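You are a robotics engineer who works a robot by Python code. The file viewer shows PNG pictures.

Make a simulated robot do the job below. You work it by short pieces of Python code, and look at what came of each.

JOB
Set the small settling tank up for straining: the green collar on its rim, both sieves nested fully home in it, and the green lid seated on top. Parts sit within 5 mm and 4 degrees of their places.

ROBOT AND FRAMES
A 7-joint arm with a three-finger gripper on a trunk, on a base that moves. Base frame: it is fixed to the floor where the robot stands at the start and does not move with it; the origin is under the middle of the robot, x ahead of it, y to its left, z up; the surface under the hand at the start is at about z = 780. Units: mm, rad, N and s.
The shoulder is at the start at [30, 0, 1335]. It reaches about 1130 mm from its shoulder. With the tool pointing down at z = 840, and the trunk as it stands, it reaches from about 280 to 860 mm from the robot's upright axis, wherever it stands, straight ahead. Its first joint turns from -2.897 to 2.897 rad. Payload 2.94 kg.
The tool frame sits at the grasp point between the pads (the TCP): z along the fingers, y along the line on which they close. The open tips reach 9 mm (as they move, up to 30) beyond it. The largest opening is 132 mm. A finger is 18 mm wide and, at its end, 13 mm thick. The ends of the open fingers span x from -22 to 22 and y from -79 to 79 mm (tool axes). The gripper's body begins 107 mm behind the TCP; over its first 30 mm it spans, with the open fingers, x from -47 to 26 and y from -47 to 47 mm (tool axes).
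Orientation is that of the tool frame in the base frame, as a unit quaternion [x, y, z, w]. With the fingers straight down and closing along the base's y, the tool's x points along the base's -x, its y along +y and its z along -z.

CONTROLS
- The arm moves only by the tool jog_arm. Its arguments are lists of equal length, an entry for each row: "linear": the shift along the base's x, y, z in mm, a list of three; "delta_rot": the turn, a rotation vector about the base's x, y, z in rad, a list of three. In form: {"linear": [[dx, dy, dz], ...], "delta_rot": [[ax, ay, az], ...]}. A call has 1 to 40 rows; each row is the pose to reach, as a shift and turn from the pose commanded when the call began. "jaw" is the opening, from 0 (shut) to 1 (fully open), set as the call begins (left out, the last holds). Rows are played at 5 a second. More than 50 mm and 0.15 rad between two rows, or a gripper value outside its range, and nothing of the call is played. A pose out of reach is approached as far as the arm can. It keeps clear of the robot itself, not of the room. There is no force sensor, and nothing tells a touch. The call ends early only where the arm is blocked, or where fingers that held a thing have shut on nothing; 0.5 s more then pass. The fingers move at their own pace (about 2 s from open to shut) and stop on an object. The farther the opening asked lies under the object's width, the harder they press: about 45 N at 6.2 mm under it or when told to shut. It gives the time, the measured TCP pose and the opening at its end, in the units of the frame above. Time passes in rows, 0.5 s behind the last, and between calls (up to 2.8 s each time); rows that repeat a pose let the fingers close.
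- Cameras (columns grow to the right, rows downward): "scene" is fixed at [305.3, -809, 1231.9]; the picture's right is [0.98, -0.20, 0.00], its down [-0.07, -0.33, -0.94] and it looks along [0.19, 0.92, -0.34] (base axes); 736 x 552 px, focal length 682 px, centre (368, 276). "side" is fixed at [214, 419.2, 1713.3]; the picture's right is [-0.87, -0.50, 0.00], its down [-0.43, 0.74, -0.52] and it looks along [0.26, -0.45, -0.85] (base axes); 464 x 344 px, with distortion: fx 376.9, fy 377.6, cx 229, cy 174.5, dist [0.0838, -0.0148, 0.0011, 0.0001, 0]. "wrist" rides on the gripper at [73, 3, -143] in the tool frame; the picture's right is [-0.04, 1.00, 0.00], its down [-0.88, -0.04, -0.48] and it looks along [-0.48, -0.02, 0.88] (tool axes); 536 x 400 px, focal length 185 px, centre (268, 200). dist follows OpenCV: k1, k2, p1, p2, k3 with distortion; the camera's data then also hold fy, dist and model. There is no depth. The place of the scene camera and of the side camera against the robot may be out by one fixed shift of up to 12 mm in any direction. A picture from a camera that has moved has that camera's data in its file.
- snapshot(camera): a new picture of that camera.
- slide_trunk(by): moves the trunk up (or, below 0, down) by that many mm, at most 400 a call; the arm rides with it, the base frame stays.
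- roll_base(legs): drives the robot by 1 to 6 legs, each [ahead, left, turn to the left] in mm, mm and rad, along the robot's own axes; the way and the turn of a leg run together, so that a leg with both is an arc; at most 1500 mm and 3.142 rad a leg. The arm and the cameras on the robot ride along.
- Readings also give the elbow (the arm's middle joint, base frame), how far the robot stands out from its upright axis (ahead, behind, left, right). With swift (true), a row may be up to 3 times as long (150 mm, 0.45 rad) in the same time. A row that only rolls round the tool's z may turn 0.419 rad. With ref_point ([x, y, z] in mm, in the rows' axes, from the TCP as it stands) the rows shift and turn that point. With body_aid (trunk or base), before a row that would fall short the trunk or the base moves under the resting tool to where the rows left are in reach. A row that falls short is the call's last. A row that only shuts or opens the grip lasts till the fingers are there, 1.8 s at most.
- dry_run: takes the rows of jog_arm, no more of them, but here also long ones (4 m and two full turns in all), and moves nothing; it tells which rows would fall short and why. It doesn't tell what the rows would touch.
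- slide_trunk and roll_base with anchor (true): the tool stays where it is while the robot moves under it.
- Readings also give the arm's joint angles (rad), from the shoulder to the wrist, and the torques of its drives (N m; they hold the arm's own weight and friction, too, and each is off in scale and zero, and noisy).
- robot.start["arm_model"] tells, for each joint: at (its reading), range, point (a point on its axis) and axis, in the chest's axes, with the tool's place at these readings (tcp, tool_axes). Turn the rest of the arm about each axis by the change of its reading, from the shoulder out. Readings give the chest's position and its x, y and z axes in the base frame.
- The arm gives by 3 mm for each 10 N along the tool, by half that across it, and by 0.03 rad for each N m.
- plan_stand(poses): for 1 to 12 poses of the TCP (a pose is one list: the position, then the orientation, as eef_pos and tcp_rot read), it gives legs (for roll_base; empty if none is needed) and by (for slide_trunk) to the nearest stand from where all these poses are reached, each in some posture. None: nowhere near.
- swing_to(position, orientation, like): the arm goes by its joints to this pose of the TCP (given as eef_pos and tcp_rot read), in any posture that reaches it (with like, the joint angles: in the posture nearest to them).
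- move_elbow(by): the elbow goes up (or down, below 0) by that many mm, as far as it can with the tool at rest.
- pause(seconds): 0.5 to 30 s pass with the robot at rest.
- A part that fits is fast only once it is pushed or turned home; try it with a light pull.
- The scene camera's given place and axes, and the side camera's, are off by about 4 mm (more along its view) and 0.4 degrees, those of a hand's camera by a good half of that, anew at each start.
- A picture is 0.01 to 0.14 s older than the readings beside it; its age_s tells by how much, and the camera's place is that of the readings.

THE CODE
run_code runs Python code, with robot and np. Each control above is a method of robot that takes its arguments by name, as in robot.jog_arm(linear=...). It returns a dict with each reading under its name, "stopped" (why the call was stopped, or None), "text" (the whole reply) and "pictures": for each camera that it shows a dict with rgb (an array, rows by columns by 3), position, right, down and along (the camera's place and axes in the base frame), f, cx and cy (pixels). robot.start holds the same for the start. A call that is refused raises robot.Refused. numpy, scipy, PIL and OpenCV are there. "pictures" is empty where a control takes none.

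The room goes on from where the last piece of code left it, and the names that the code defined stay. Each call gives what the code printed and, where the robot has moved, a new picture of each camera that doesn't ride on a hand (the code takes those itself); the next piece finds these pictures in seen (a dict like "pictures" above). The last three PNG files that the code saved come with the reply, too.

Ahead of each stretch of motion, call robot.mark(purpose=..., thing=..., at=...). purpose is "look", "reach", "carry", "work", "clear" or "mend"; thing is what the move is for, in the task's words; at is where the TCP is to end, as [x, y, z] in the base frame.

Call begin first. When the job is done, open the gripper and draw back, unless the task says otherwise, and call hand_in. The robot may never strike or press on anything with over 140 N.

Request:
begin()

```text
The code runs in /workdir/runs/start0.
t: 0.0
eef_pos: [400.8, -350.2, 1154.7]
tcp_rot: [0.0, 1.0, 0.0, -0.001]
finger_gap: 131.9
joint angles: [0.752, 0.171, 0.428, 1.843, -0.003, 0.689, -0.75]
joint torques: [0.5, -22.18, -19.0, -10.66, -0.09, 0.13, -0.06]
elbow: [174.8, -134.5, 1718.4]
trunk travel left (down, up): [-399.0, 141.0]
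robot x, y, heading: [2.4, -2.0, -0.001]
stands out: [467.0, 270.0, 270.0, 439.0]
chest position: [8.4, -11.7, 1335.7]
chest axes: [[1.0, 0.0001, -0.0061], [0.0, 1.0, 0.0086], [0.0061, -0.0086, 0.9999]]
at 0 s; pictures: scene, side
```

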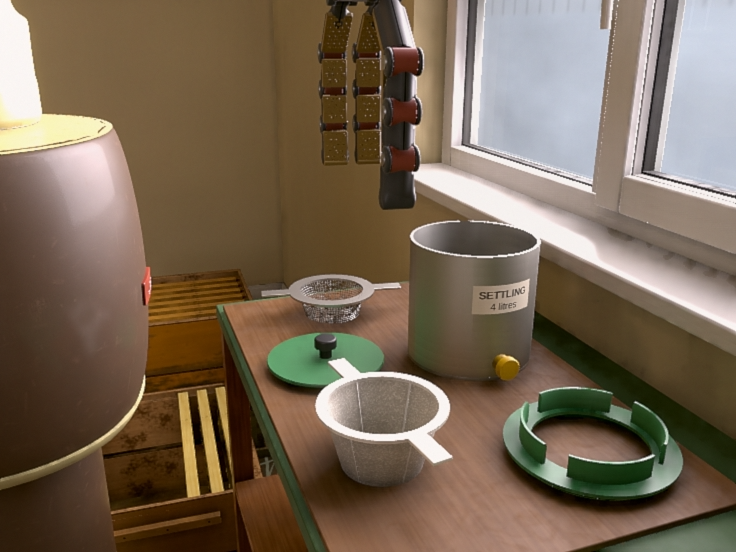

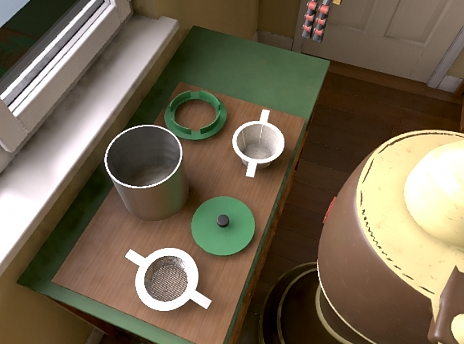

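```python
import numpy as np, cv2
from PIL import Image
print(robot.start.keys())
for k,v in robot.start.items():
    if k not in('pictures',): print(k, v)
for c,p in robot.start['pictures'].items():
    print(c,{k:(v if k!='rgb' else v.shape) for k,v in p.items()})
w=robot.snapshot(camera='wrist')
p=w['pictures']['wrist']
print({k:(v if k!='rgb' else v.shape) for k,v in p.items()})
Image.fromarray(p['rgb']).resize((1072,800),Image.LANCZOS).save('w.png')
s=robot.start['pictures']['scene']['rgb']
Image.fromarray(s).crop((240,200,720,520)).resize((1440,960),Image.LANCZOS).save('s.png')
s=robot.start['pictures']['side']['rgb']
Image.fromarray(s).crop((80,70,320,330)).resize((1200,1300),Image.LANCZOS).save('d.png')
```

```text
dict_keys(['stopped', 'text', 't', 'eef_pos', 'tcp_rot', 'finger_gap', 'joint angles', 'joint torques', 'elbow', 'trunk travel left (down, up)', 'robot x, y, heading', 'stands out', 'chest position', 'chest axes', 'pictures', 'arm_model'])
stopped None
text t: 0.0
eef_pos: [400.8, -350.2, 1154.7]
tcp_rot: [0.0, 1.0, 0.0, -0.001]
finger_gap: 131.9
joint angles: [0.752, 0.171, 0.428, 1.843, -0.003, 0.689, -0.75]
joint torques: [0.5, -22.18, -19.0, -10.66, -0.09, 0.13, -0.06]
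elbow: [174.8, -134.5, 1718.4]
trunk travel left (down, up): [-399.0, 141.0]
robot x, y, heading: [2.4, -2.0, -0.001]
stands out: [467.0, 270.0, 270.0, 439.0]
chest position: [8.4, -11.7, 1335.7]
chest axes: [[1.0, 0.0001, -0.0061], [0.0, 1.0, 0.0086], [0.0061, -0.0086, 0.9999]]
t 0.0
eef_pos [400.8, -350.2, 1154.7]
tcp_rot [0.0, 1.0, 0.0, -0.001]
finger_gap 131.9
joint angles [0.752, 0.171, 0.428, 1.843, -0.003, 0.689, -0.75]
joint torques [0.5, -22.18, -19.0, -10.66, -0.09, 0.13, -0.06]
elbow [174.8, -134.5, 1718.4]
trunk travel left (down, up) [-399.0, 141.0]
robot x, y, heading [2.4, -2.0, -0.001]
stands out [467.0, 270.0, 270.0, 439.0]
chest position [8.4, -11.7, 1335.7]
chest axes [[1.0, 0.0001, -0.0061], [0.0, 1.0, 0.0086], [0.0061, -0.0086, 0.9999]]
arm_model {'at': [0.75259, 0.17139, 0.42848, 1.84377, -0.00297, 0.68923, -0.75049], 'range': [[-2.86234, 2.86234], [-1.46608, 2.05949], [-0.45379, 1.65806], [0.03491, 2.56563], [-2.86234, 2.86234], [-2.00713, 2.00713], [-3.00197, 3.00197]], 'point': [[22.9, 10.0, -178.3], [21.8, 11.5, -0.4], [48.3, -12.6, 220.4], [164.5, -120.9, 383.1], [250.2, -201.4, 309.9], [383.2, -326.6, 96.7], [383.9, -327.7, 26.7]], 'axis': [[0.0061, -0.0086, -0.9999], [0.6836, 0.7299, -0.0021], [0.6836, 0.7299, -0.0021], [0.6836, 0.7299, -0.0021], [0.4738, -0.446, -0.7593], [0.682, 0.7314, -0.004], [0.0113, -0.0161, -0.9998]], 'slides': [False, False, False, False, False, False, False], 'tcp': [386.2, -330.9, -171.2], 'tool_axes': [[-0.9999, -0.0001, -0.0113], [0.0001, 0.9999, -0.0161], [0.0113, -0.0161, -0.9998]]}
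scene {'position': array([ 305.3, -809. , 1231.9]), 'right': array([ 0.9788, -0.2046,  0.    ]), 'down': array([-0.0694, -0.332 , -0.9407]), 'along': array([ 0.1925,  0.9208, -0.3391]), 'f': 681.9, 'cx': 368.0, 'cy': 276.0, 'age_s': 0.072, 'rgb': (552, 736, 3)}
wrist {'position': array([ 328. , -347.4, 1298.8]), 'right': array([0.0442, 0.9991, 0.002 ]), 'down': array([ 0.8797, -0.0399,  0.4738]), 'along': array([ 0.4735, -0.0192, -0.8807]), 'f': 185.1, 'cx': 268.0, 'cy': 200.0, 'age_s': 0.036, 'rgb': (400, 536, 3)}
side {'position': array([ 214. ,  419.2, 1713.3]), 'right': array([-0.867 , -0.4983,  0.    ]), 'down': array([-0.4258,  0.7408, -0.5195]), 'along': array([ 0.2589, -0.4504, -0.8544]), 'f': 376.9, 'cx': 229.0, 'cy': 174.5, 'fy': 377.6, 'dist': array([ 0.0838, -0.0148,  0.0011,  0.0001,  0.    ]), 'model': 'radial', 'age_s': 0.078, 'rgb': (344, 464, 3)}
{'position': array([ 328. , -347.4, 1298.8]), 'right': array([0.0442, 0.9991, 0.002 ]), 'down': array([ 0.8797, -0.0399,  0.4738]), 'along': array([ 0.4735, -0.0192, -0.8807]), 'f': 185.1, 'cx': 268.0, 'cy': 200.0, 'age_s': 0.036, 'rgb': (400, 536, 3)}
at 0 s; pictures: w.png, s.png, d.png
```

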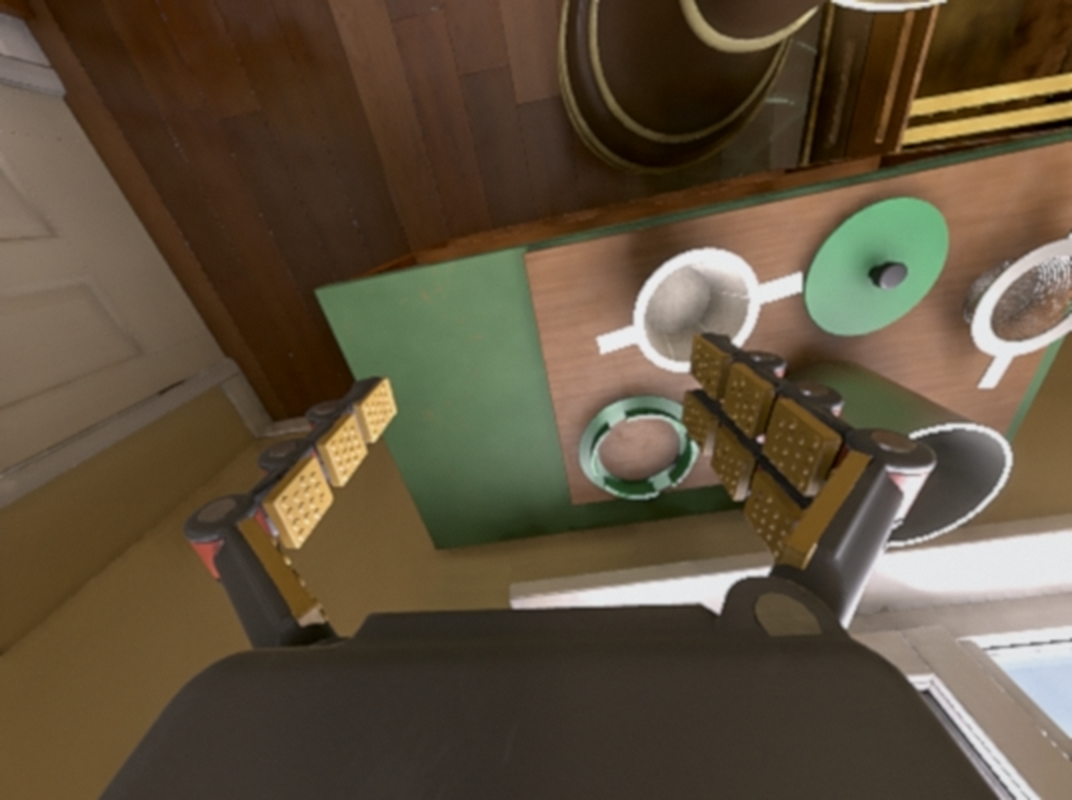

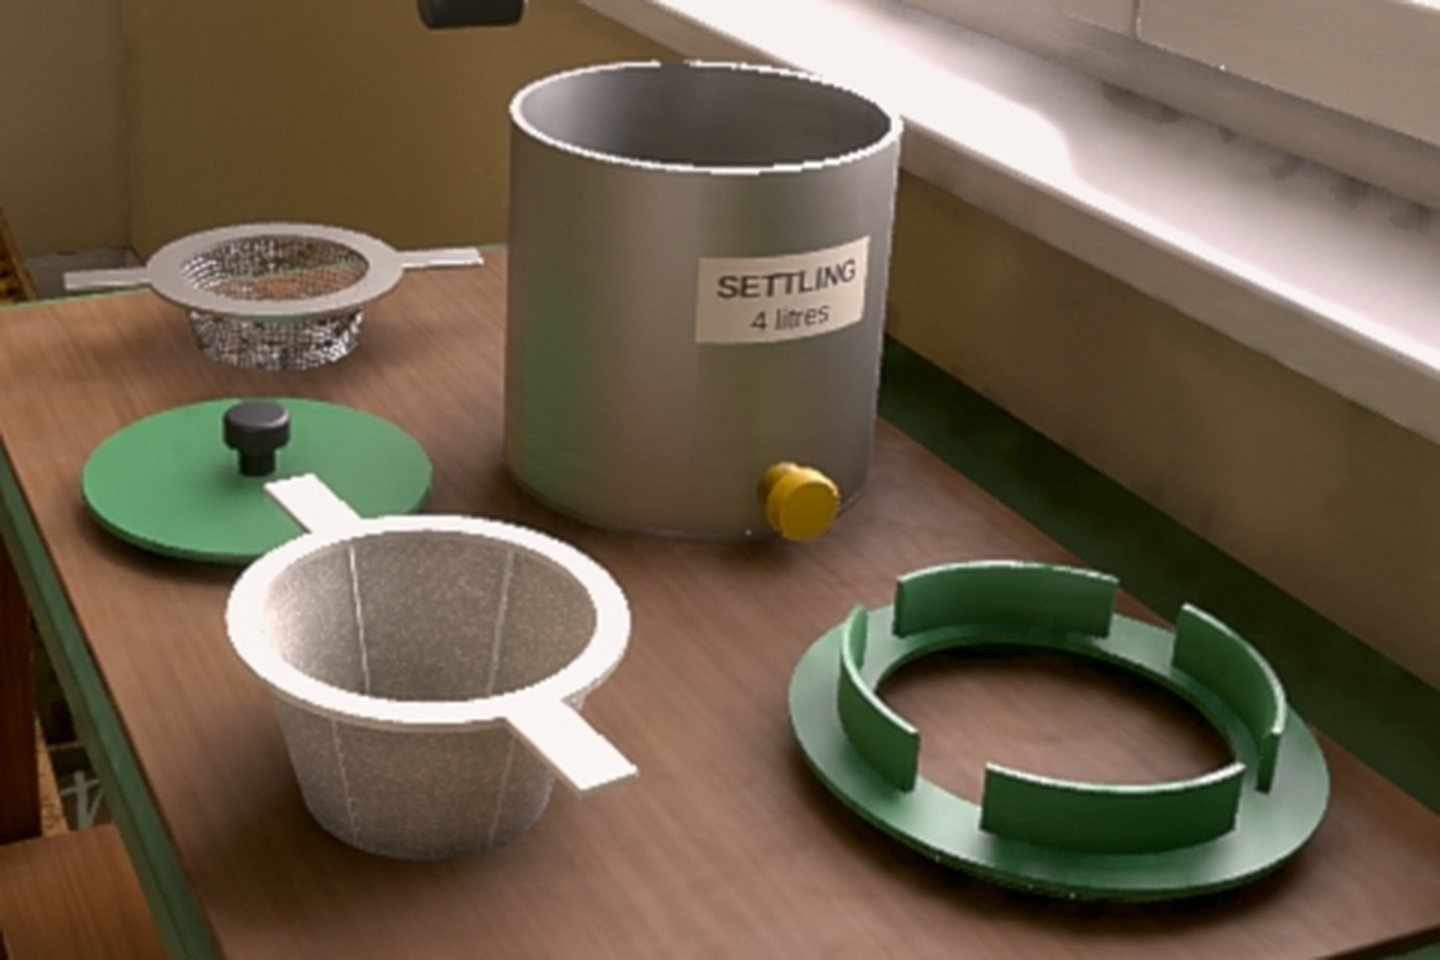

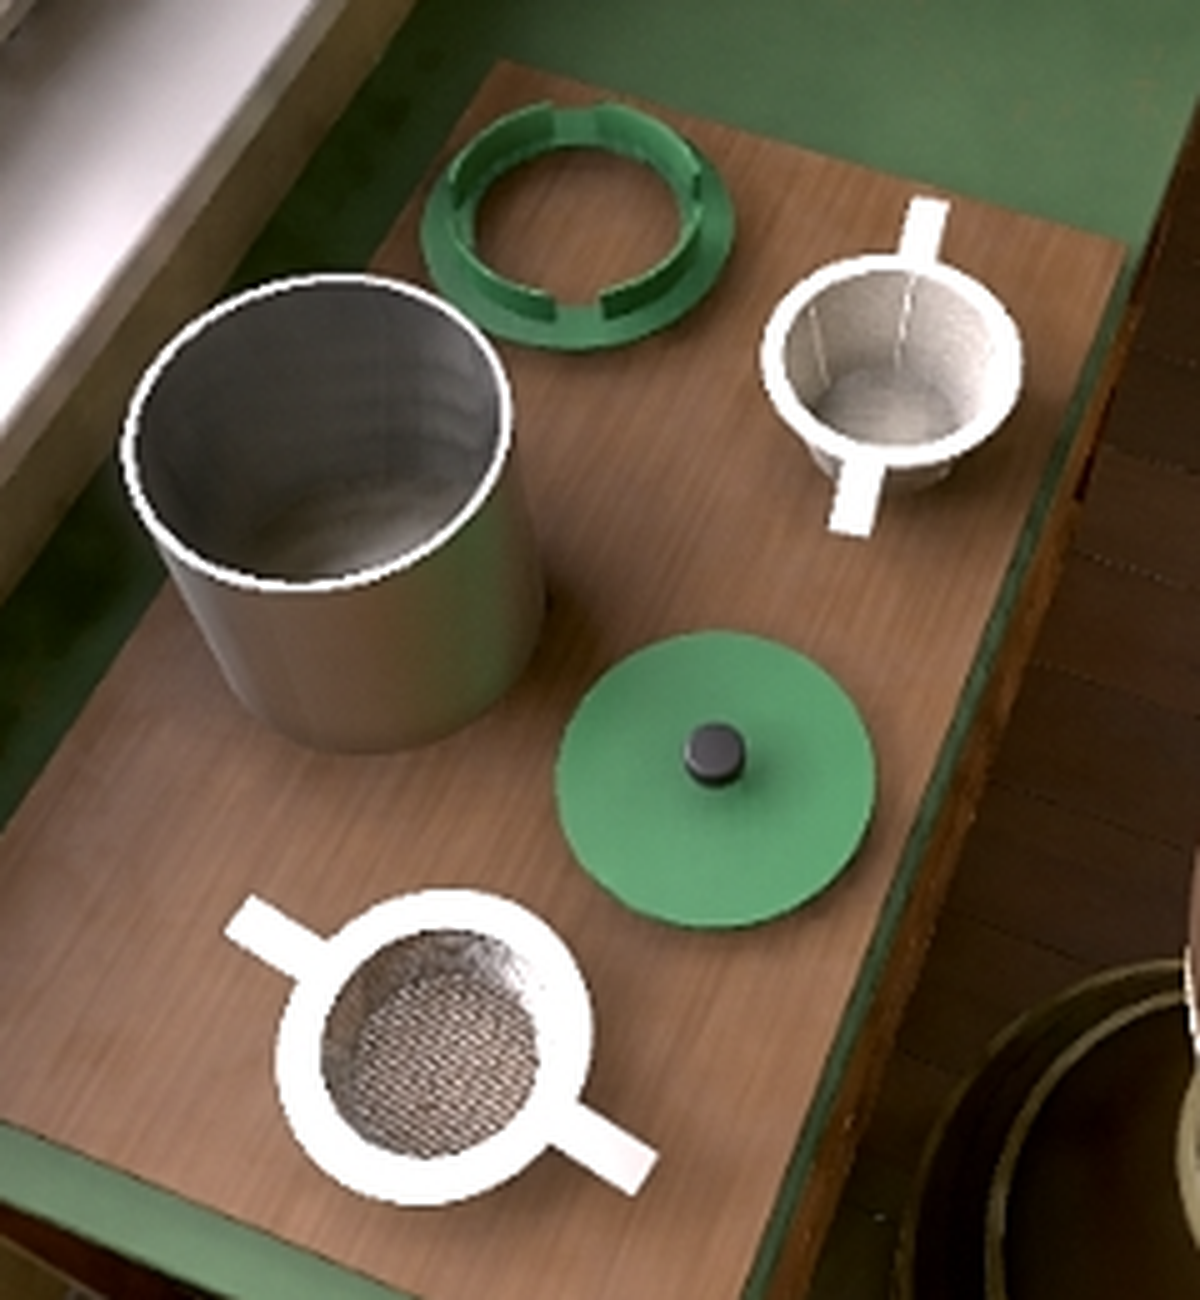

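```python
from scipy.optimize import least_squares
from scipy.spatial.transform import Rotation as Rot
from PIL import ImageDraw
P0=robot.start['pictures']
def proj(p,X):
    X=np.atleast_2d(np.array(X,float))-p['position']
    x=X@p['right'];y=X@p['down'];z=X@p['along']
    x=x/z;y=y/z
    if 'dist' in p:
        k1,k2,p1,p2,k3=p['dist'];r2=x*x+y*y
        k=1+k1*r2+k2*r2*r2+k3*r2**3
        x,y=x*k+2*p1*x*y+p2*(r2+2*x*x),y*k+p1*(r2+2*y*y)+2*p2*x*y
    return np.stack([p['cx']+p['f']*x,p['cy']+p.get('fy',p['f'])*y],1)
def ray(p,uv):
    uv=np.atleast_2d(np.array(uv,float))
    if 'dist' in p:
        K=np.array([[p['f'],0,p['cx']],[0,p['fy'],p['cy']],[0,0,1]])
        n=cv2.undistortPoints(uv.reshape(-1,1,2),K,np.array(p['dist'])).reshape(-1,2)
    else:
        n=(uv-[p['cx'],p['cy']])/p['f']
    d=n[:,:1]*p['right']+n[:,1:]*p['down']+p['along']
    return d/np.linalg.norm(d,axis=1,keepdims=True)
def onz(p,uv,z):
    d=ray(p,uv);t=(z-p['position'][2])/d[:,2]
    return p['position']+d*t[:,None]
def tri(obs):
    A=np.zeros((3,3));b=np.zeros(3)
    for p,uv in obs:
        d=ray(p,uv)[0];M=np.eye(3)-np.outer(d,d);A+=M;b+=M@p['position']
    X=np.linalg.solve(A,b)
    return X,[np.round(proj(p,X)[0]-uv,1) for p,uv in obs]
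def zoom(p,box,s,name,curves=(),pts=(),grid=10,gamma=1.0):
    # pixel centres at integer coords
    x0,y0,x1,y1=box
    a=p['rgb'].astype(float)
    if gamma!=1: a=255*(a/255)**gamma
    im=Image.fromarray(a.astype(np.uint8)).crop(box).resize(((x1-x0)*s,(y1-y0)*s),Image.BICUBIC)
    d=ImageDraw.Draw(im)
    T=lambda uv:((uv[0]-x0+.5)*s,(uv[1]-y0+.5)*s)
    if grid:
        for x in range((x0//grid+1)*grid,x1,grid):
            d.line([T((x,y0-.5)),T((x,y0+1))],fill='yellow');d.text(T((x,y0+1)),str(x),fill='yellow')
        for y in range((y0//grid+1)*grid,y1,grid):
            d.line([T((x0-.5,y)),T((x0+1,y))],fill='yellow');d.text(T((x0+1,y)),str(y),fill='yellow')
        for x in range((x0//grid+1)*grid,x1,grid):
            for y in range((y0//grid+1)*grid,y1,grid):
                d.point(T((x,y)),fill='yellow')
    cols=['red','cyan','magenta','yellow','blue','orange','lime','white']
    for i,c in enumerate(curves):
        uv=proj(p,c);d.line([T(q) for q in uv],fill=cols[i%8],width=1)
    for q in pts:
        x,y=T(q);d.ellipse([x-2,y-2,x+2,y+2],outline='red')
    im.save(name)
def circ(c,r,a0=0,a1=2*np.pi,n=120):
    a=np.linspace(a0,a1,n)
    return np.stack([c[0]+r*np.cos(a),c[1]+r*np.sin(a),np.full(n,c[2])],1)
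zoom(P0['scene'],(495,375,695,515),7,'a.png',gamma=.7)
zoom(P0['side'],(158,82,234,146),16,'b.png',gamma=.8)
zoom(P0['wrist'],(282,190,358,256),16,'c.png',gamma=.8)
```

```text
at 0 s; pictures: a.png, b.png, c.png
```

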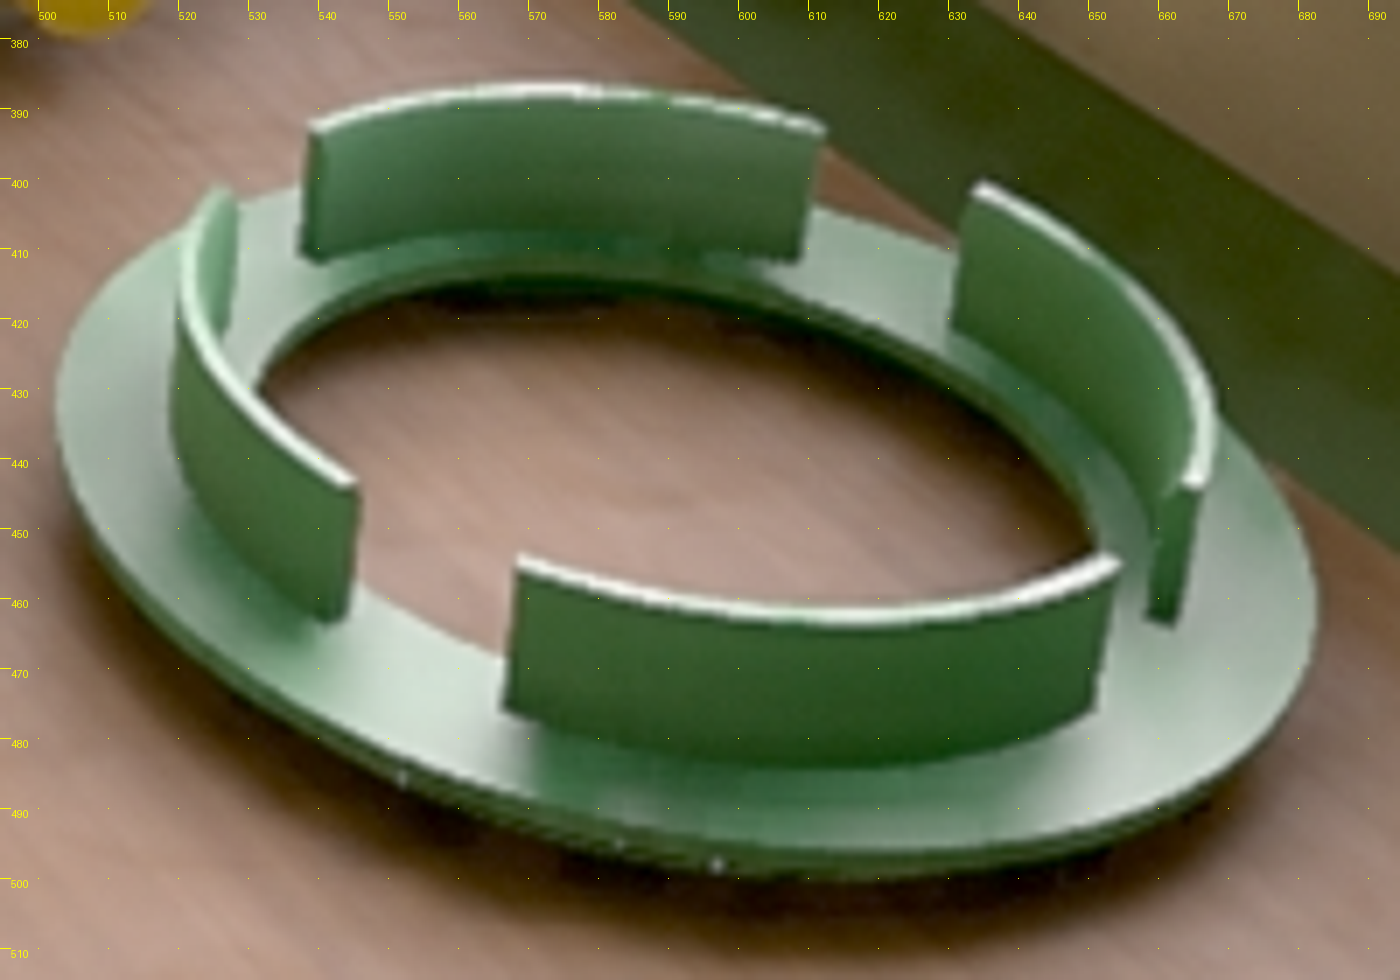

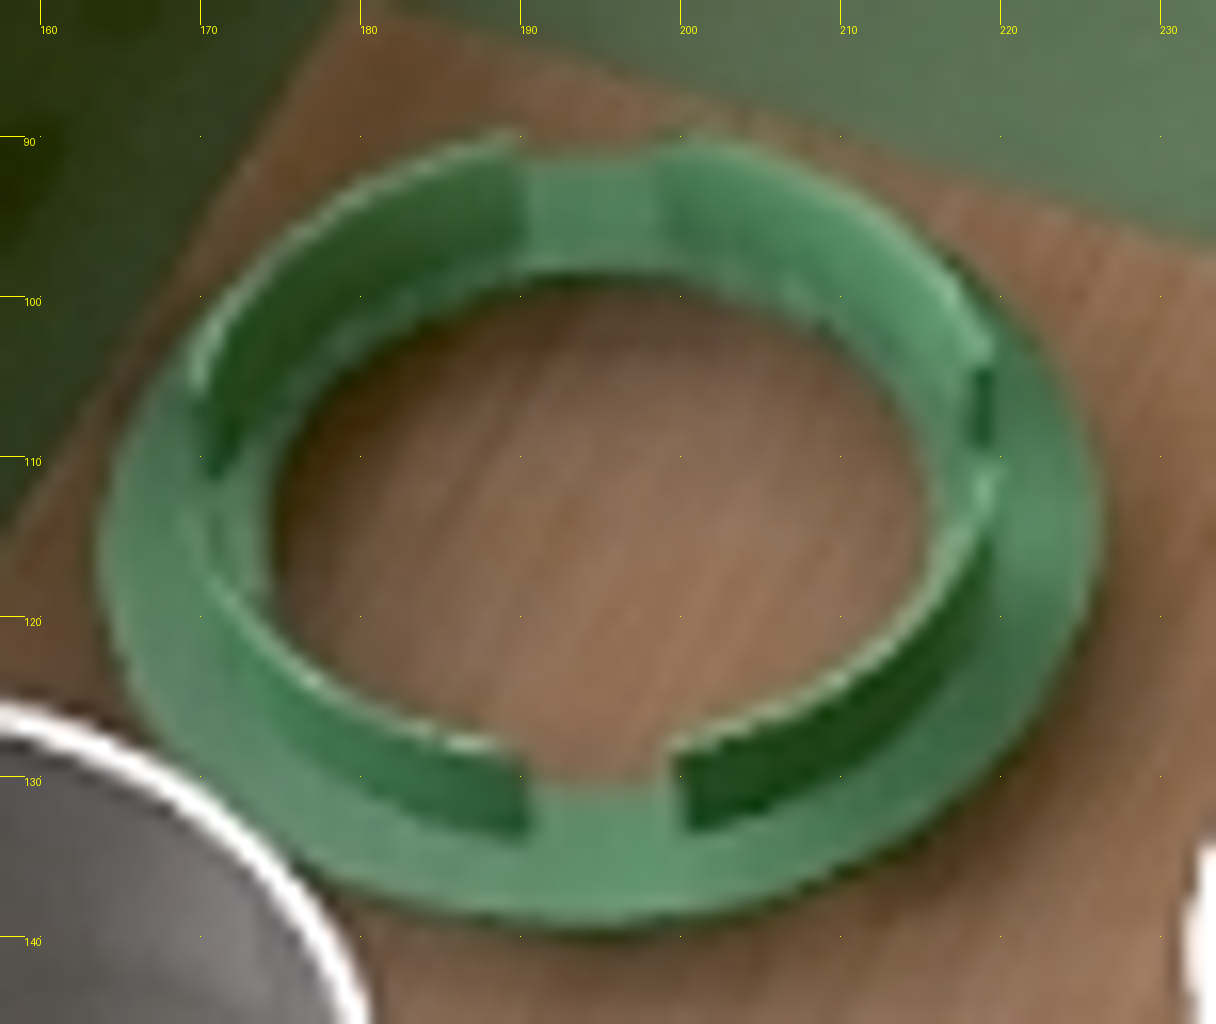

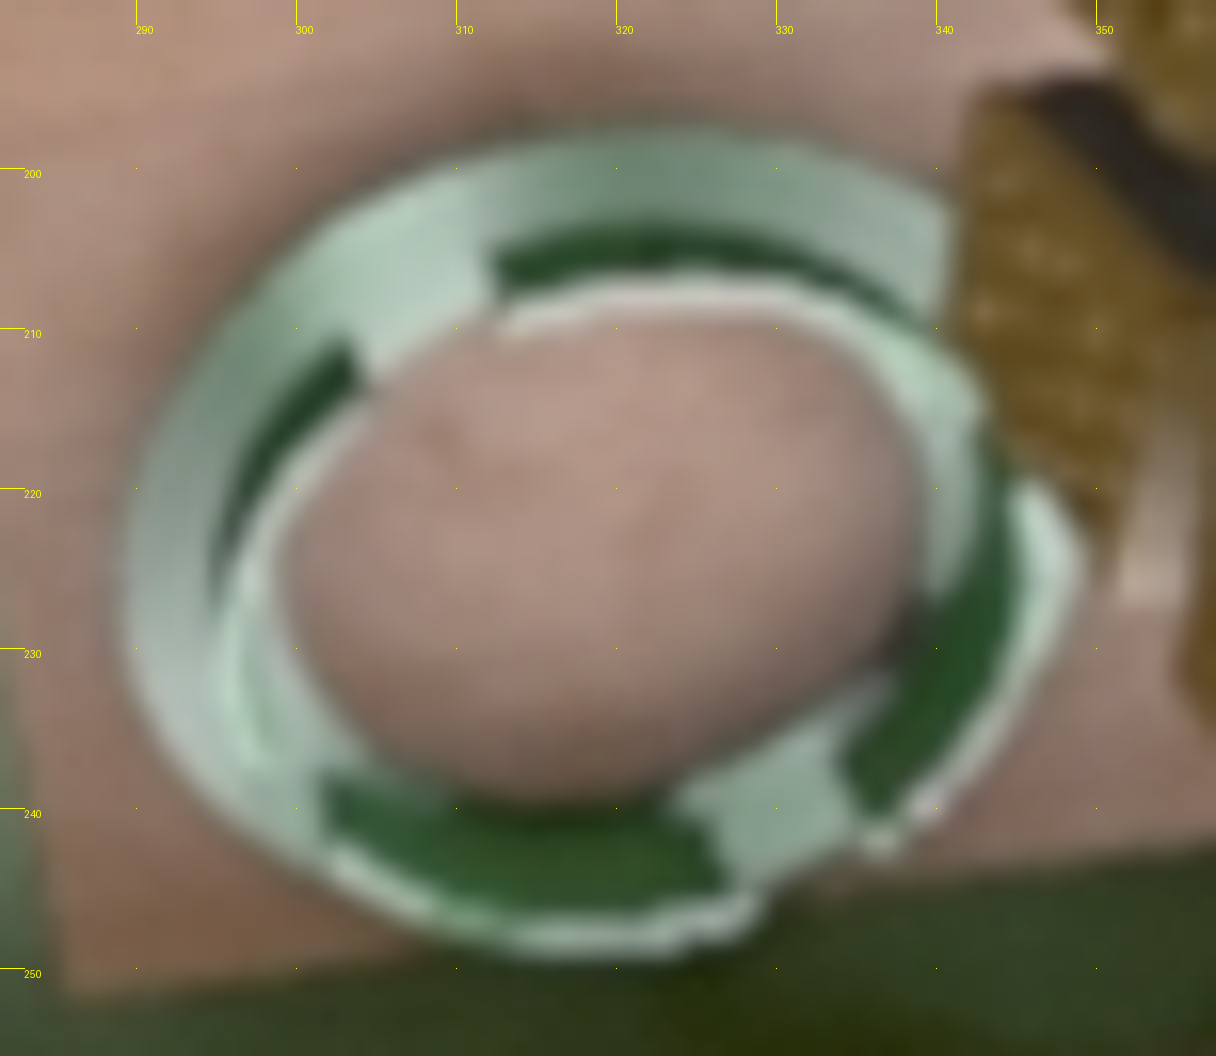

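```python
zoom(P0['scene'],(300,345,470,495),8,'a.png',gamma=1)
zoom(P0['scene'],(250,262,410,400),9,'b.png',gamma=.8)
zoom(P0['scene'],(395,210,555,390),7,'c.png',gamma=.8)
```

```text
at 0 s; pictures: a.png, b.png, c.png
```

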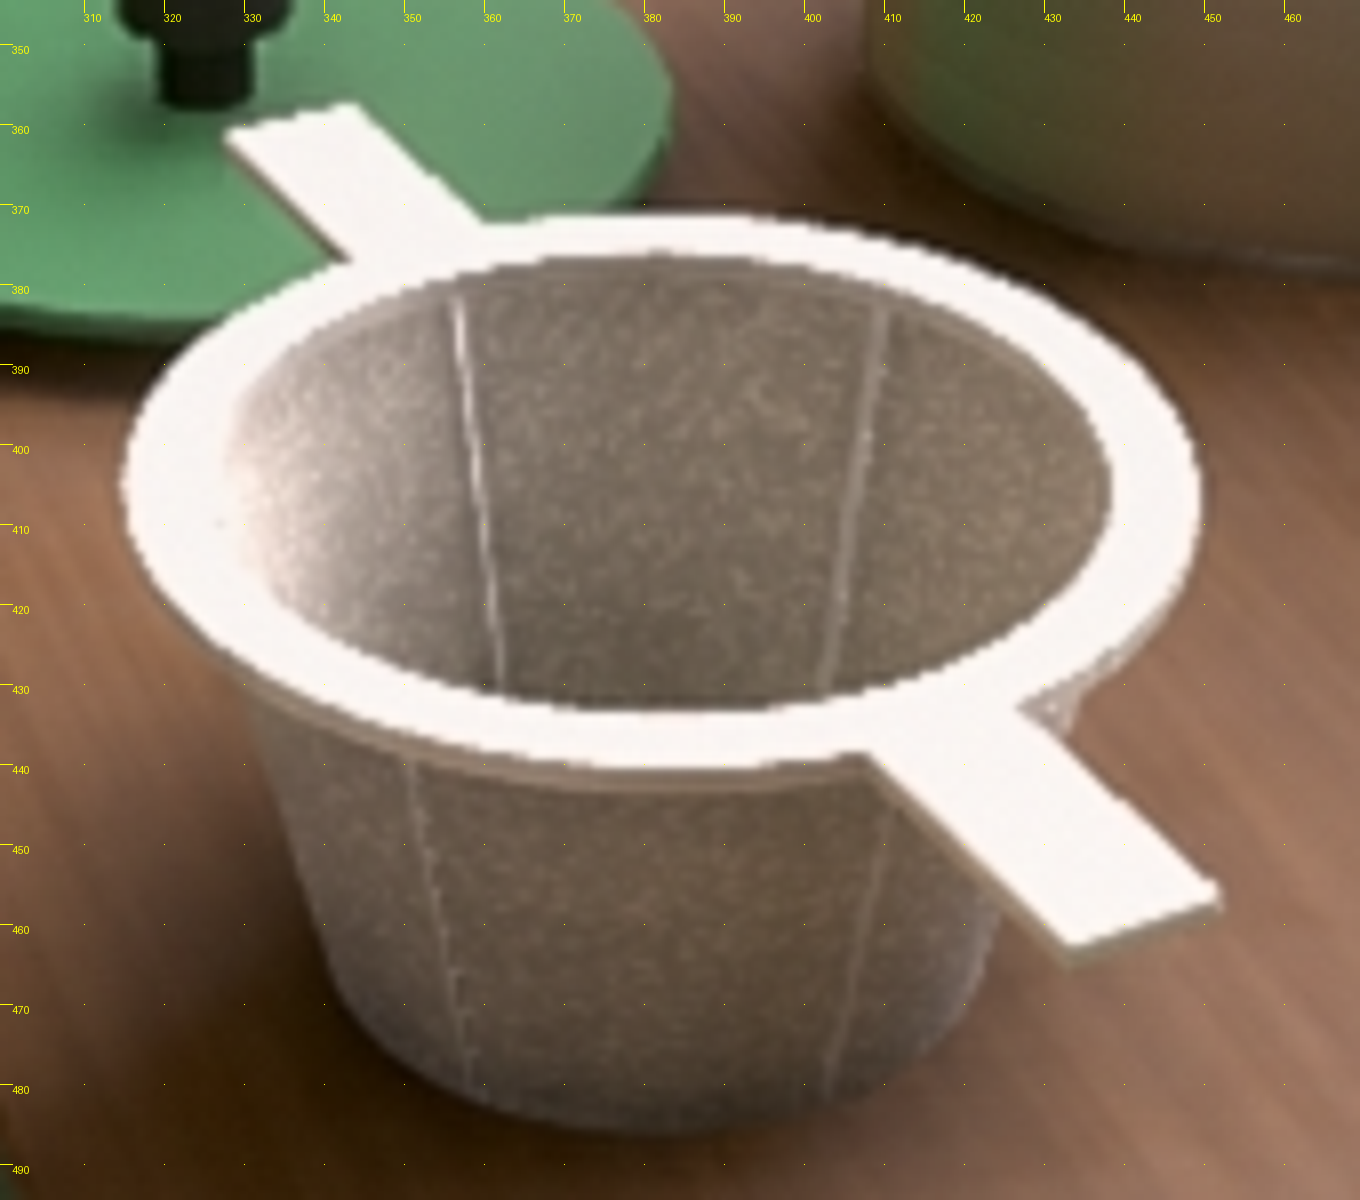

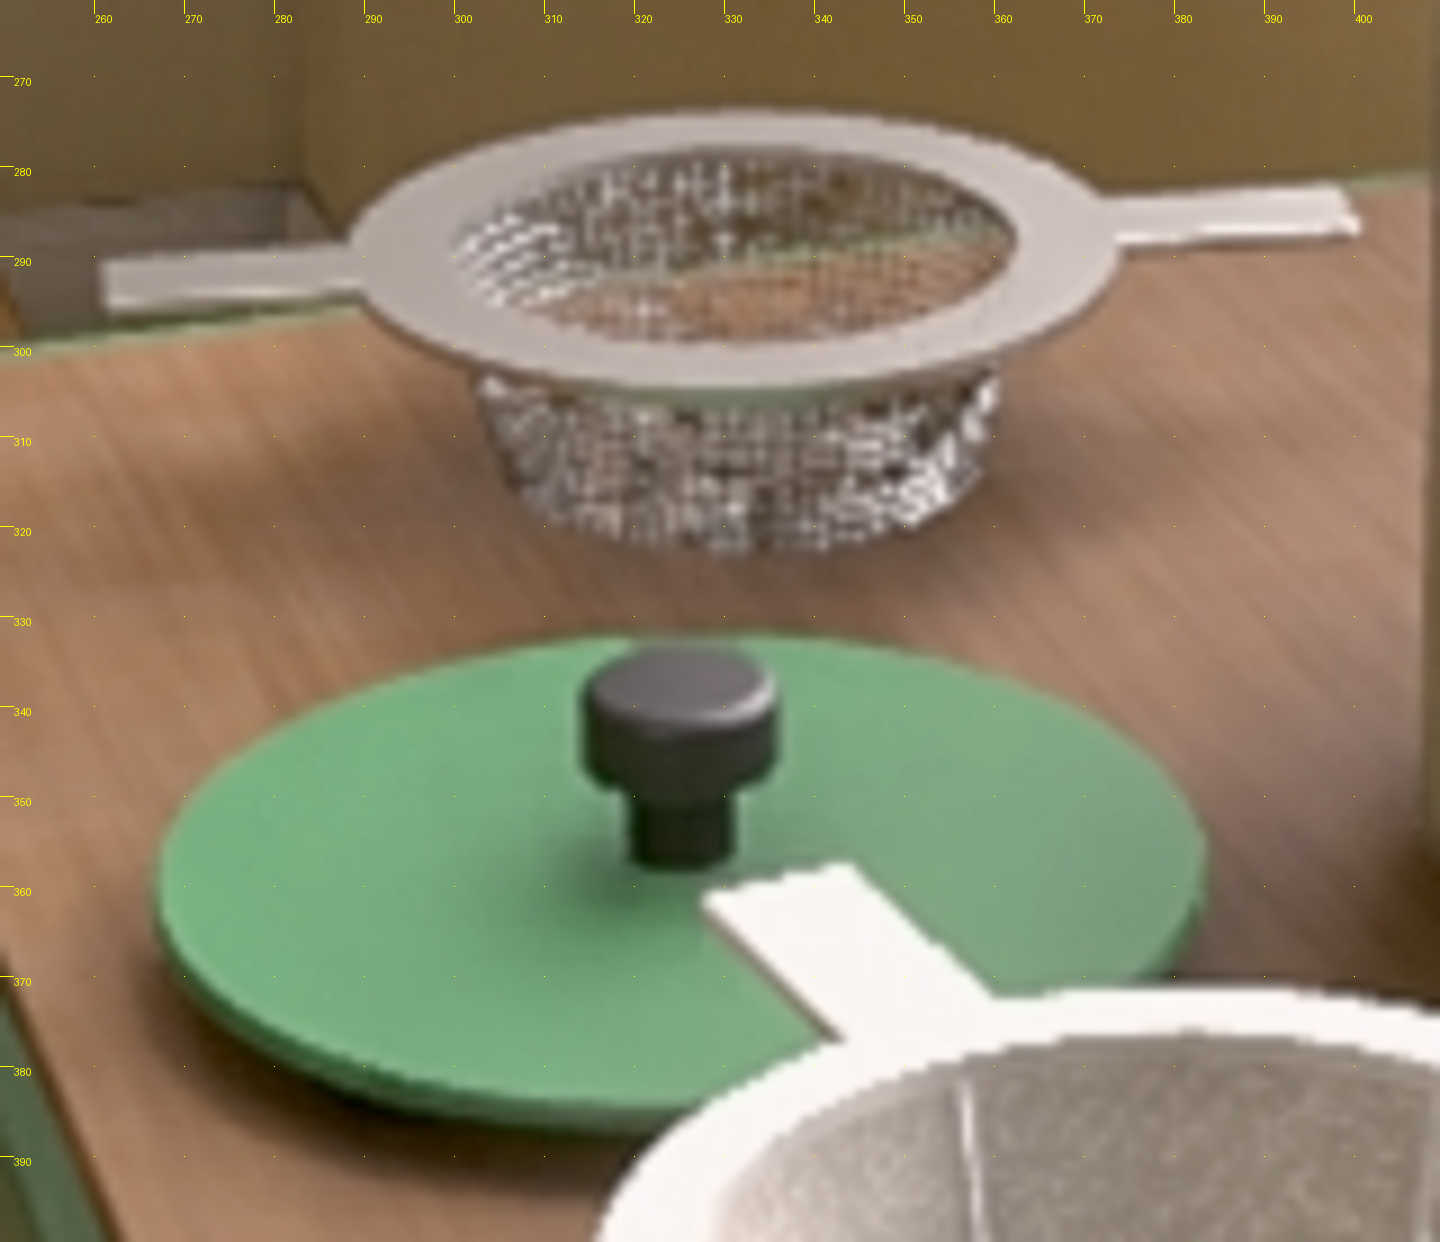

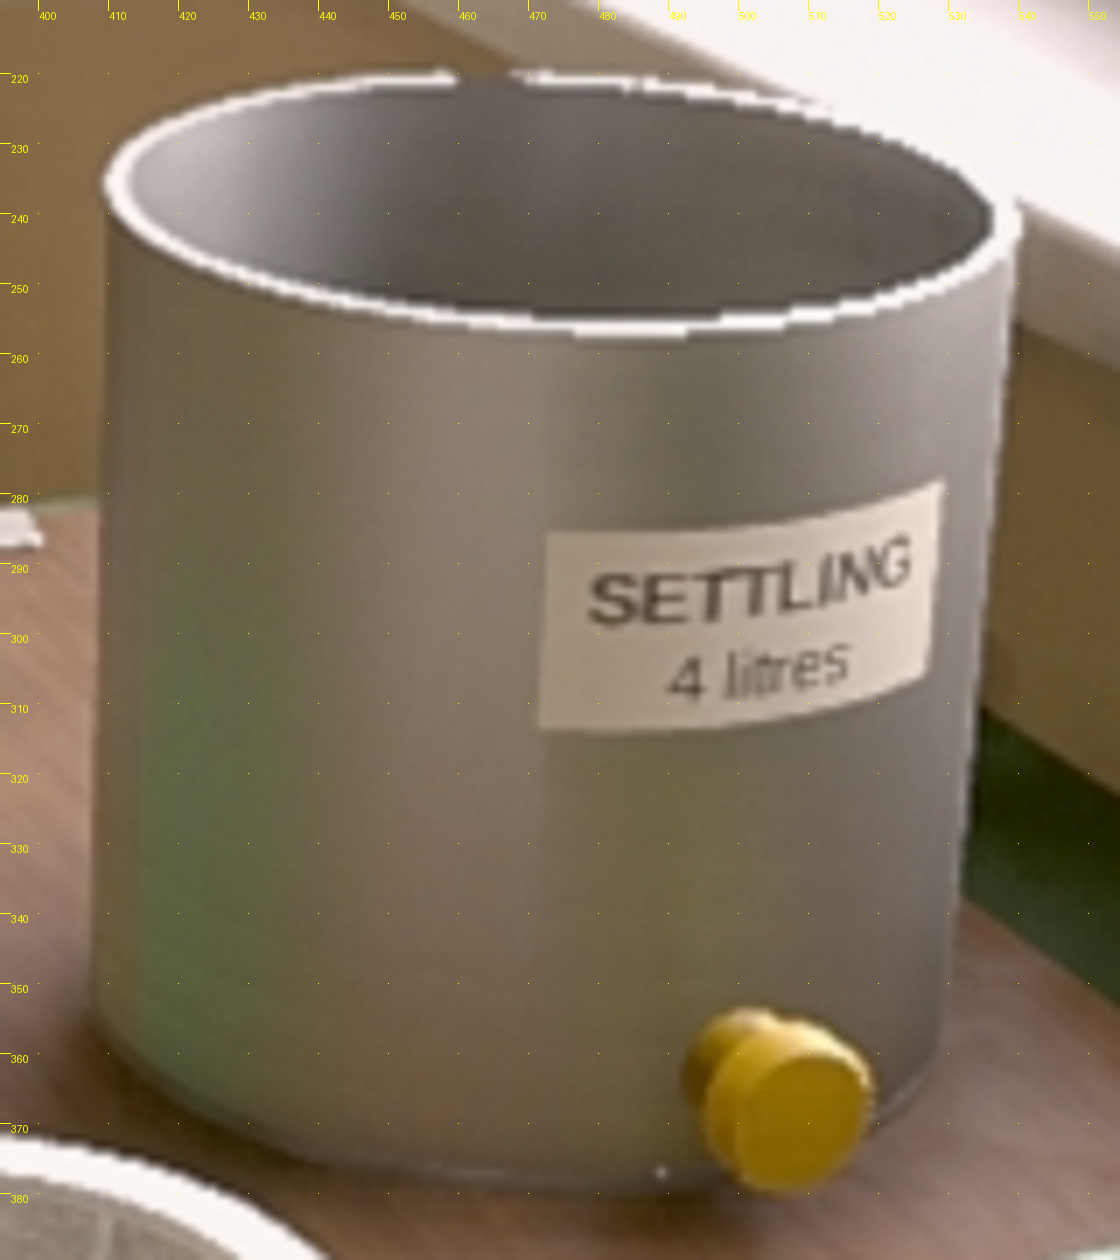

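```python
zoom(P0['side'],(180,100,300,260),8,'a.png',gamma=1)
zoom(P0['side'],(95,115,225,320),6,'b.png',gamma=1)
zoom(P0['wrist'],(285,85,536,285),6,'c.png',gamma=1)
```

```text
at 0 s; pictures: a.png, b.png, c.png
```

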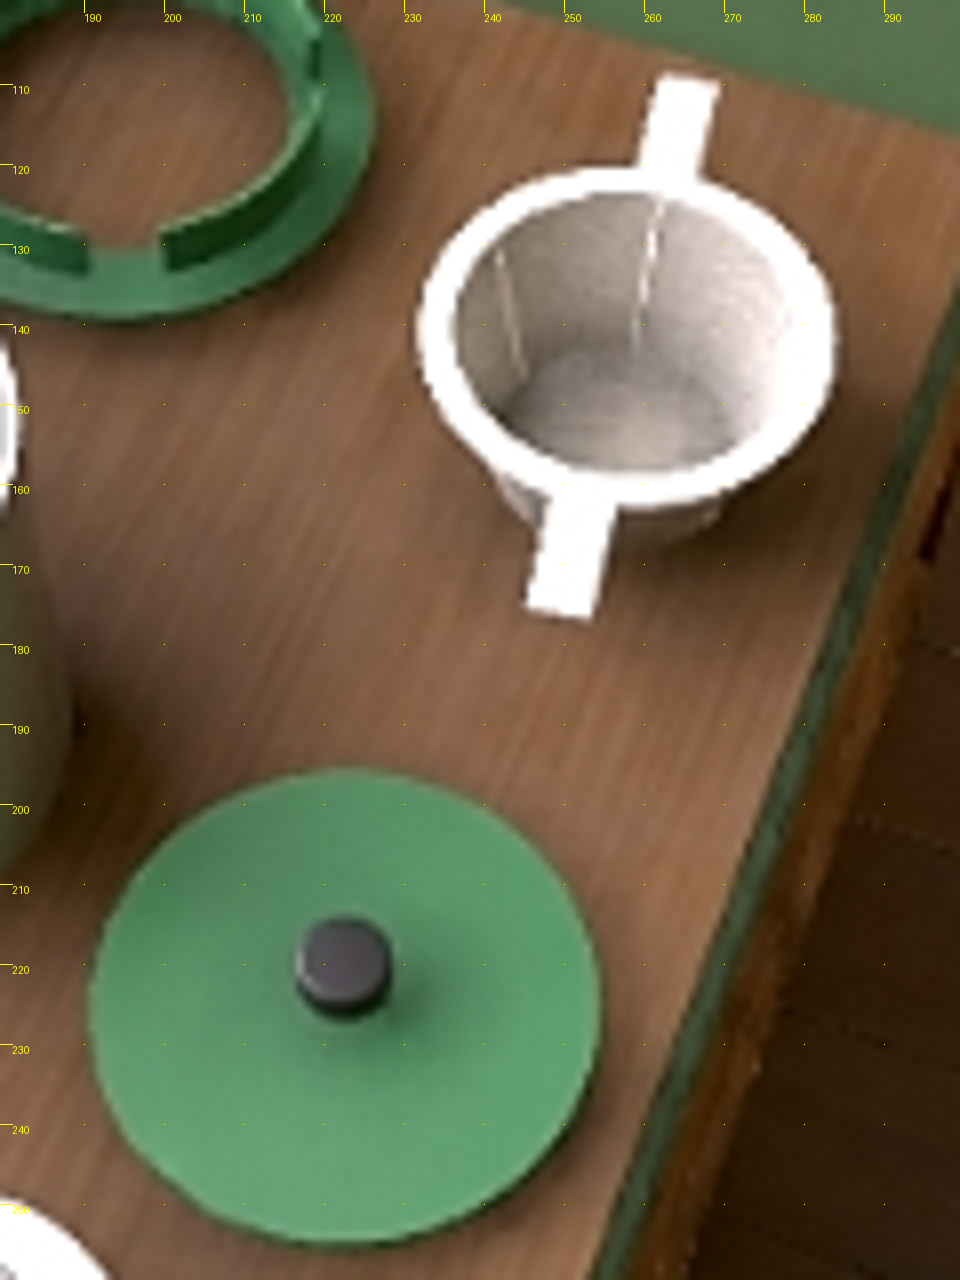

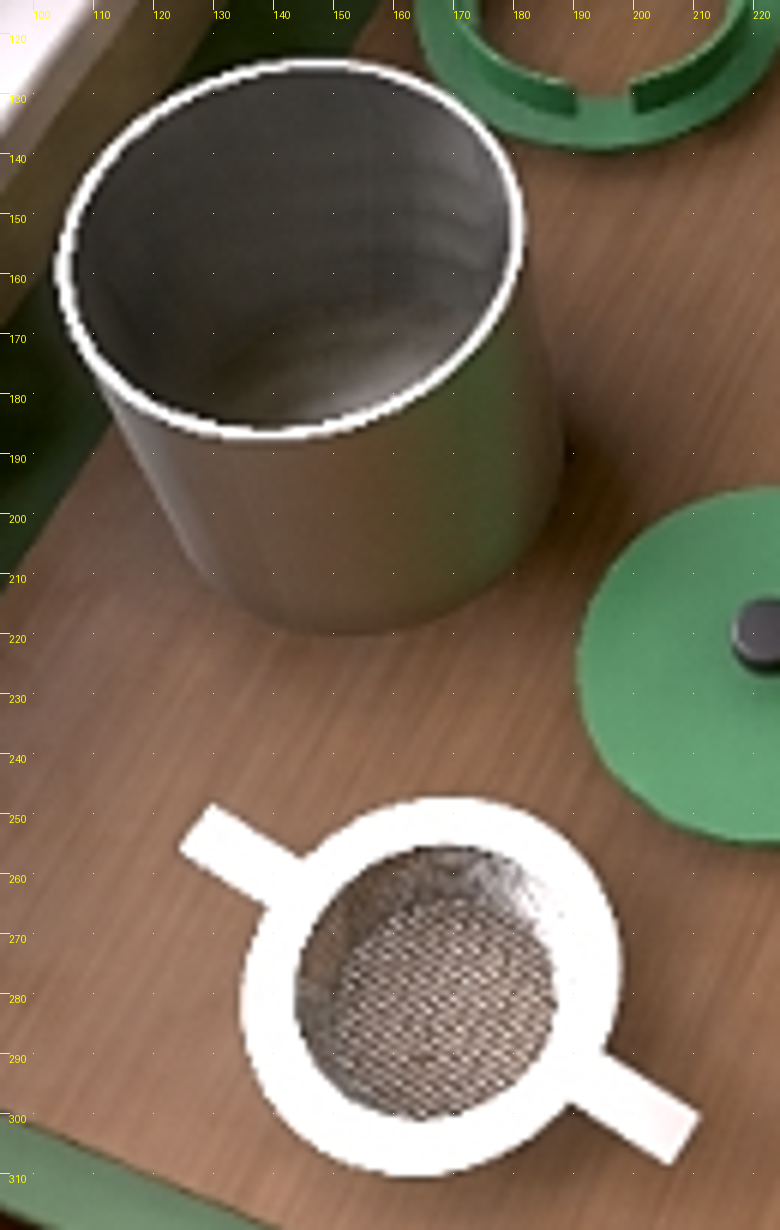

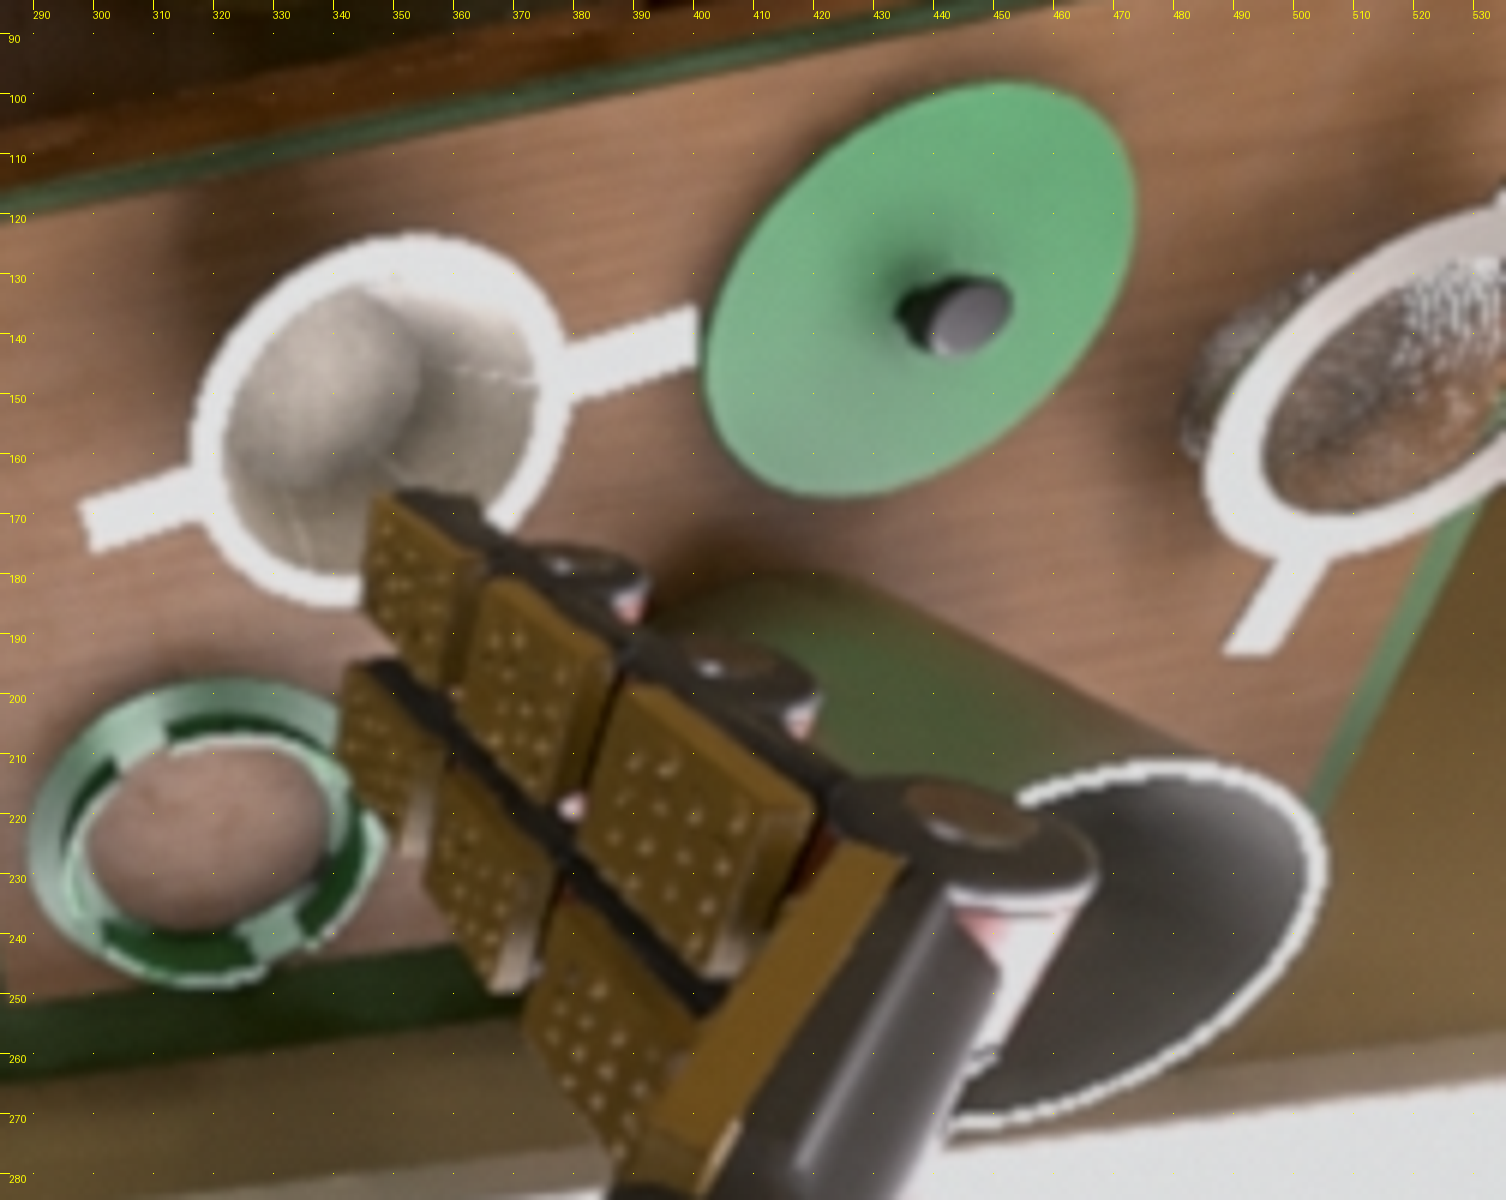

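```python
S,D,W=P0['scene'],P0['side'],P0['wrist']
pts={
'f_far_l':[(S,(327.3,360.8)),(D,(253.2,176.8)),(W,(400.5,135.3))],
'f_far_r':[(S,(343.8,357.3)),(D,(245.2,175.3)),(W,(400.6,144.8))],
'f_near_l':[(S,(433.3,463)),(D,(269.3,109.7)),(W,(297.5,168))],
'f_near_r':[(S,(452.2,456.3)),(D,(261.7,108.6)),(W,(299.7,176.6))],
'c_r_far':[(S,(398.2,282.2)),(D,(124.2,255.7)),(W,(496,193.7))],
'c_r_near':[(S,(400.7,285.8)),(D,(129.8,248.3)),(W,(488,193.7))],
'c_l_far':[(S,(260.8,290.7)),(D,(206,308.6))],
'c_l_near':[(S,(261.3,294.3)),(D,(211,300.7))],
'knob':[(S,(325,338)),(D,(222.4,219.6)),(W,(446.2,137.3))],
'board':[(D,(179.5,81.5)),(W,(285.5,251.7))],
'wall1':[(S,(544.5,443.5)),(D,(219,111)),(W,(312.7,209.8))],
'wall2':[(S,(568.5,454.7)),(D,(219,103.5)),(W,(304.5,215))],
'wall3':[(S,(634,401.3)),(D,(169.8,105.5)),(W,(328.7,246))],
'wall4':[(S,(539,392.7)),(D,(189.5,128.3))],
}
for k,o in pts.items():
    X,e=tri(o);print(k,X.round(1),e)
```

```text
f_far_l [412.2 -54.8 854.4] [array([ 0.5, -6.1]), array([0.1, 1.7]), array([-4.1,  0.3])]
f_far_r [433.5 -48.5 854. ] [array([ 0.1, -6.1]), array([-0.1,  1.6]), array([-4.2,  0.1])]
f_near_l [ 480.1 -284.6  851.4] [array([ 2.1, -5.6]), array([0.1, 1.7]), array([-2.2, -0.1])]
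f_near_r [ 502.1 -277.8  851.2] [array([ 3. , -5.6]), array([0.1, 1.6]), array([-2. , -0.6])]
c_r_far [587.2 278.7 825.4] [array([ 0.3, -5.2]), array([-0.3,  1.2]), array([-4.9, -1.2])]
c_r_near [586.5 257.3 825.7] [array([ 0.5, -4.8]), array([-0.1,  1.2]), array([-4.3, -1. ])]
c_l_far [350.8 280.9 818.2] [array([ 1.6, -0.4]), array([1. , 0.7])]
c_l_near [350.1 260.9 819.3] [array([ 1.4, -0.4]), array([0.9, 0.6])]
knob [428.2  79.4 822.9] [array([ 0.2, -5.5]), array([0.2, 1.6]), array([-4.6,  0.4])]
board [ 821.8 -303.4  787. ] [array([-0.1, -0.2]), array([ 0. , -0.2])]
wall1 [ 622.9 -230.   819. ] [array([ 2.2, -5.8]), array([-0.1,  1.5]), array([-1.9, -0.7])]
wall2 [ 638.3 -254.7  820.2] [array([ 2.5, -6.7]), array([-0.3,  1.5]), array([-2.1, -1.1])]
wall3 [ 765.1 -169.7  821.8] [array([ 0.7, -7. ]), array([-0.4,  1.7]), array([-2.6, -1.1])]
wall4 [ 664.  -132.4  817.5] [array([ 3.2, -1.7]), array([1. , 1.1])]
at 0 s; pictures: none, as the robot has not moved
```

```python
def toolR(r): return Rot.from_quat(r['tcp_rot']).as_matrix()
def t2b(r,X): return np.array(r['eef_pos'])+np.array(X,float)@toolR(r).T
r0=robot.start
def rect(x0,x1,y0,y1,z): return [[x0,y0,z],[x1,y0,z],[x1,y1,z],[x0,y1,z],[x0,y0,z]]
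cv=[t2b(r0,rect(-9,9,-79,-66,9)),t2b(r0,rect(4,22,79,66,9)),t2b(r0,rect(-4,-22,79,66,9))]
zoom(S,(300,0,450,225),6,'a.png',curves=cv,gamma=.6)
zoom(W,(80,150,480,340),4,'b.png',curves=cv,gamma=.7,grid=20)
zoom(D,(285,0,360,60),14,'c.png',curves=cv,gamma=.7)
```

```text
at 0 s; pictures: a.png, b.png, c.png
```

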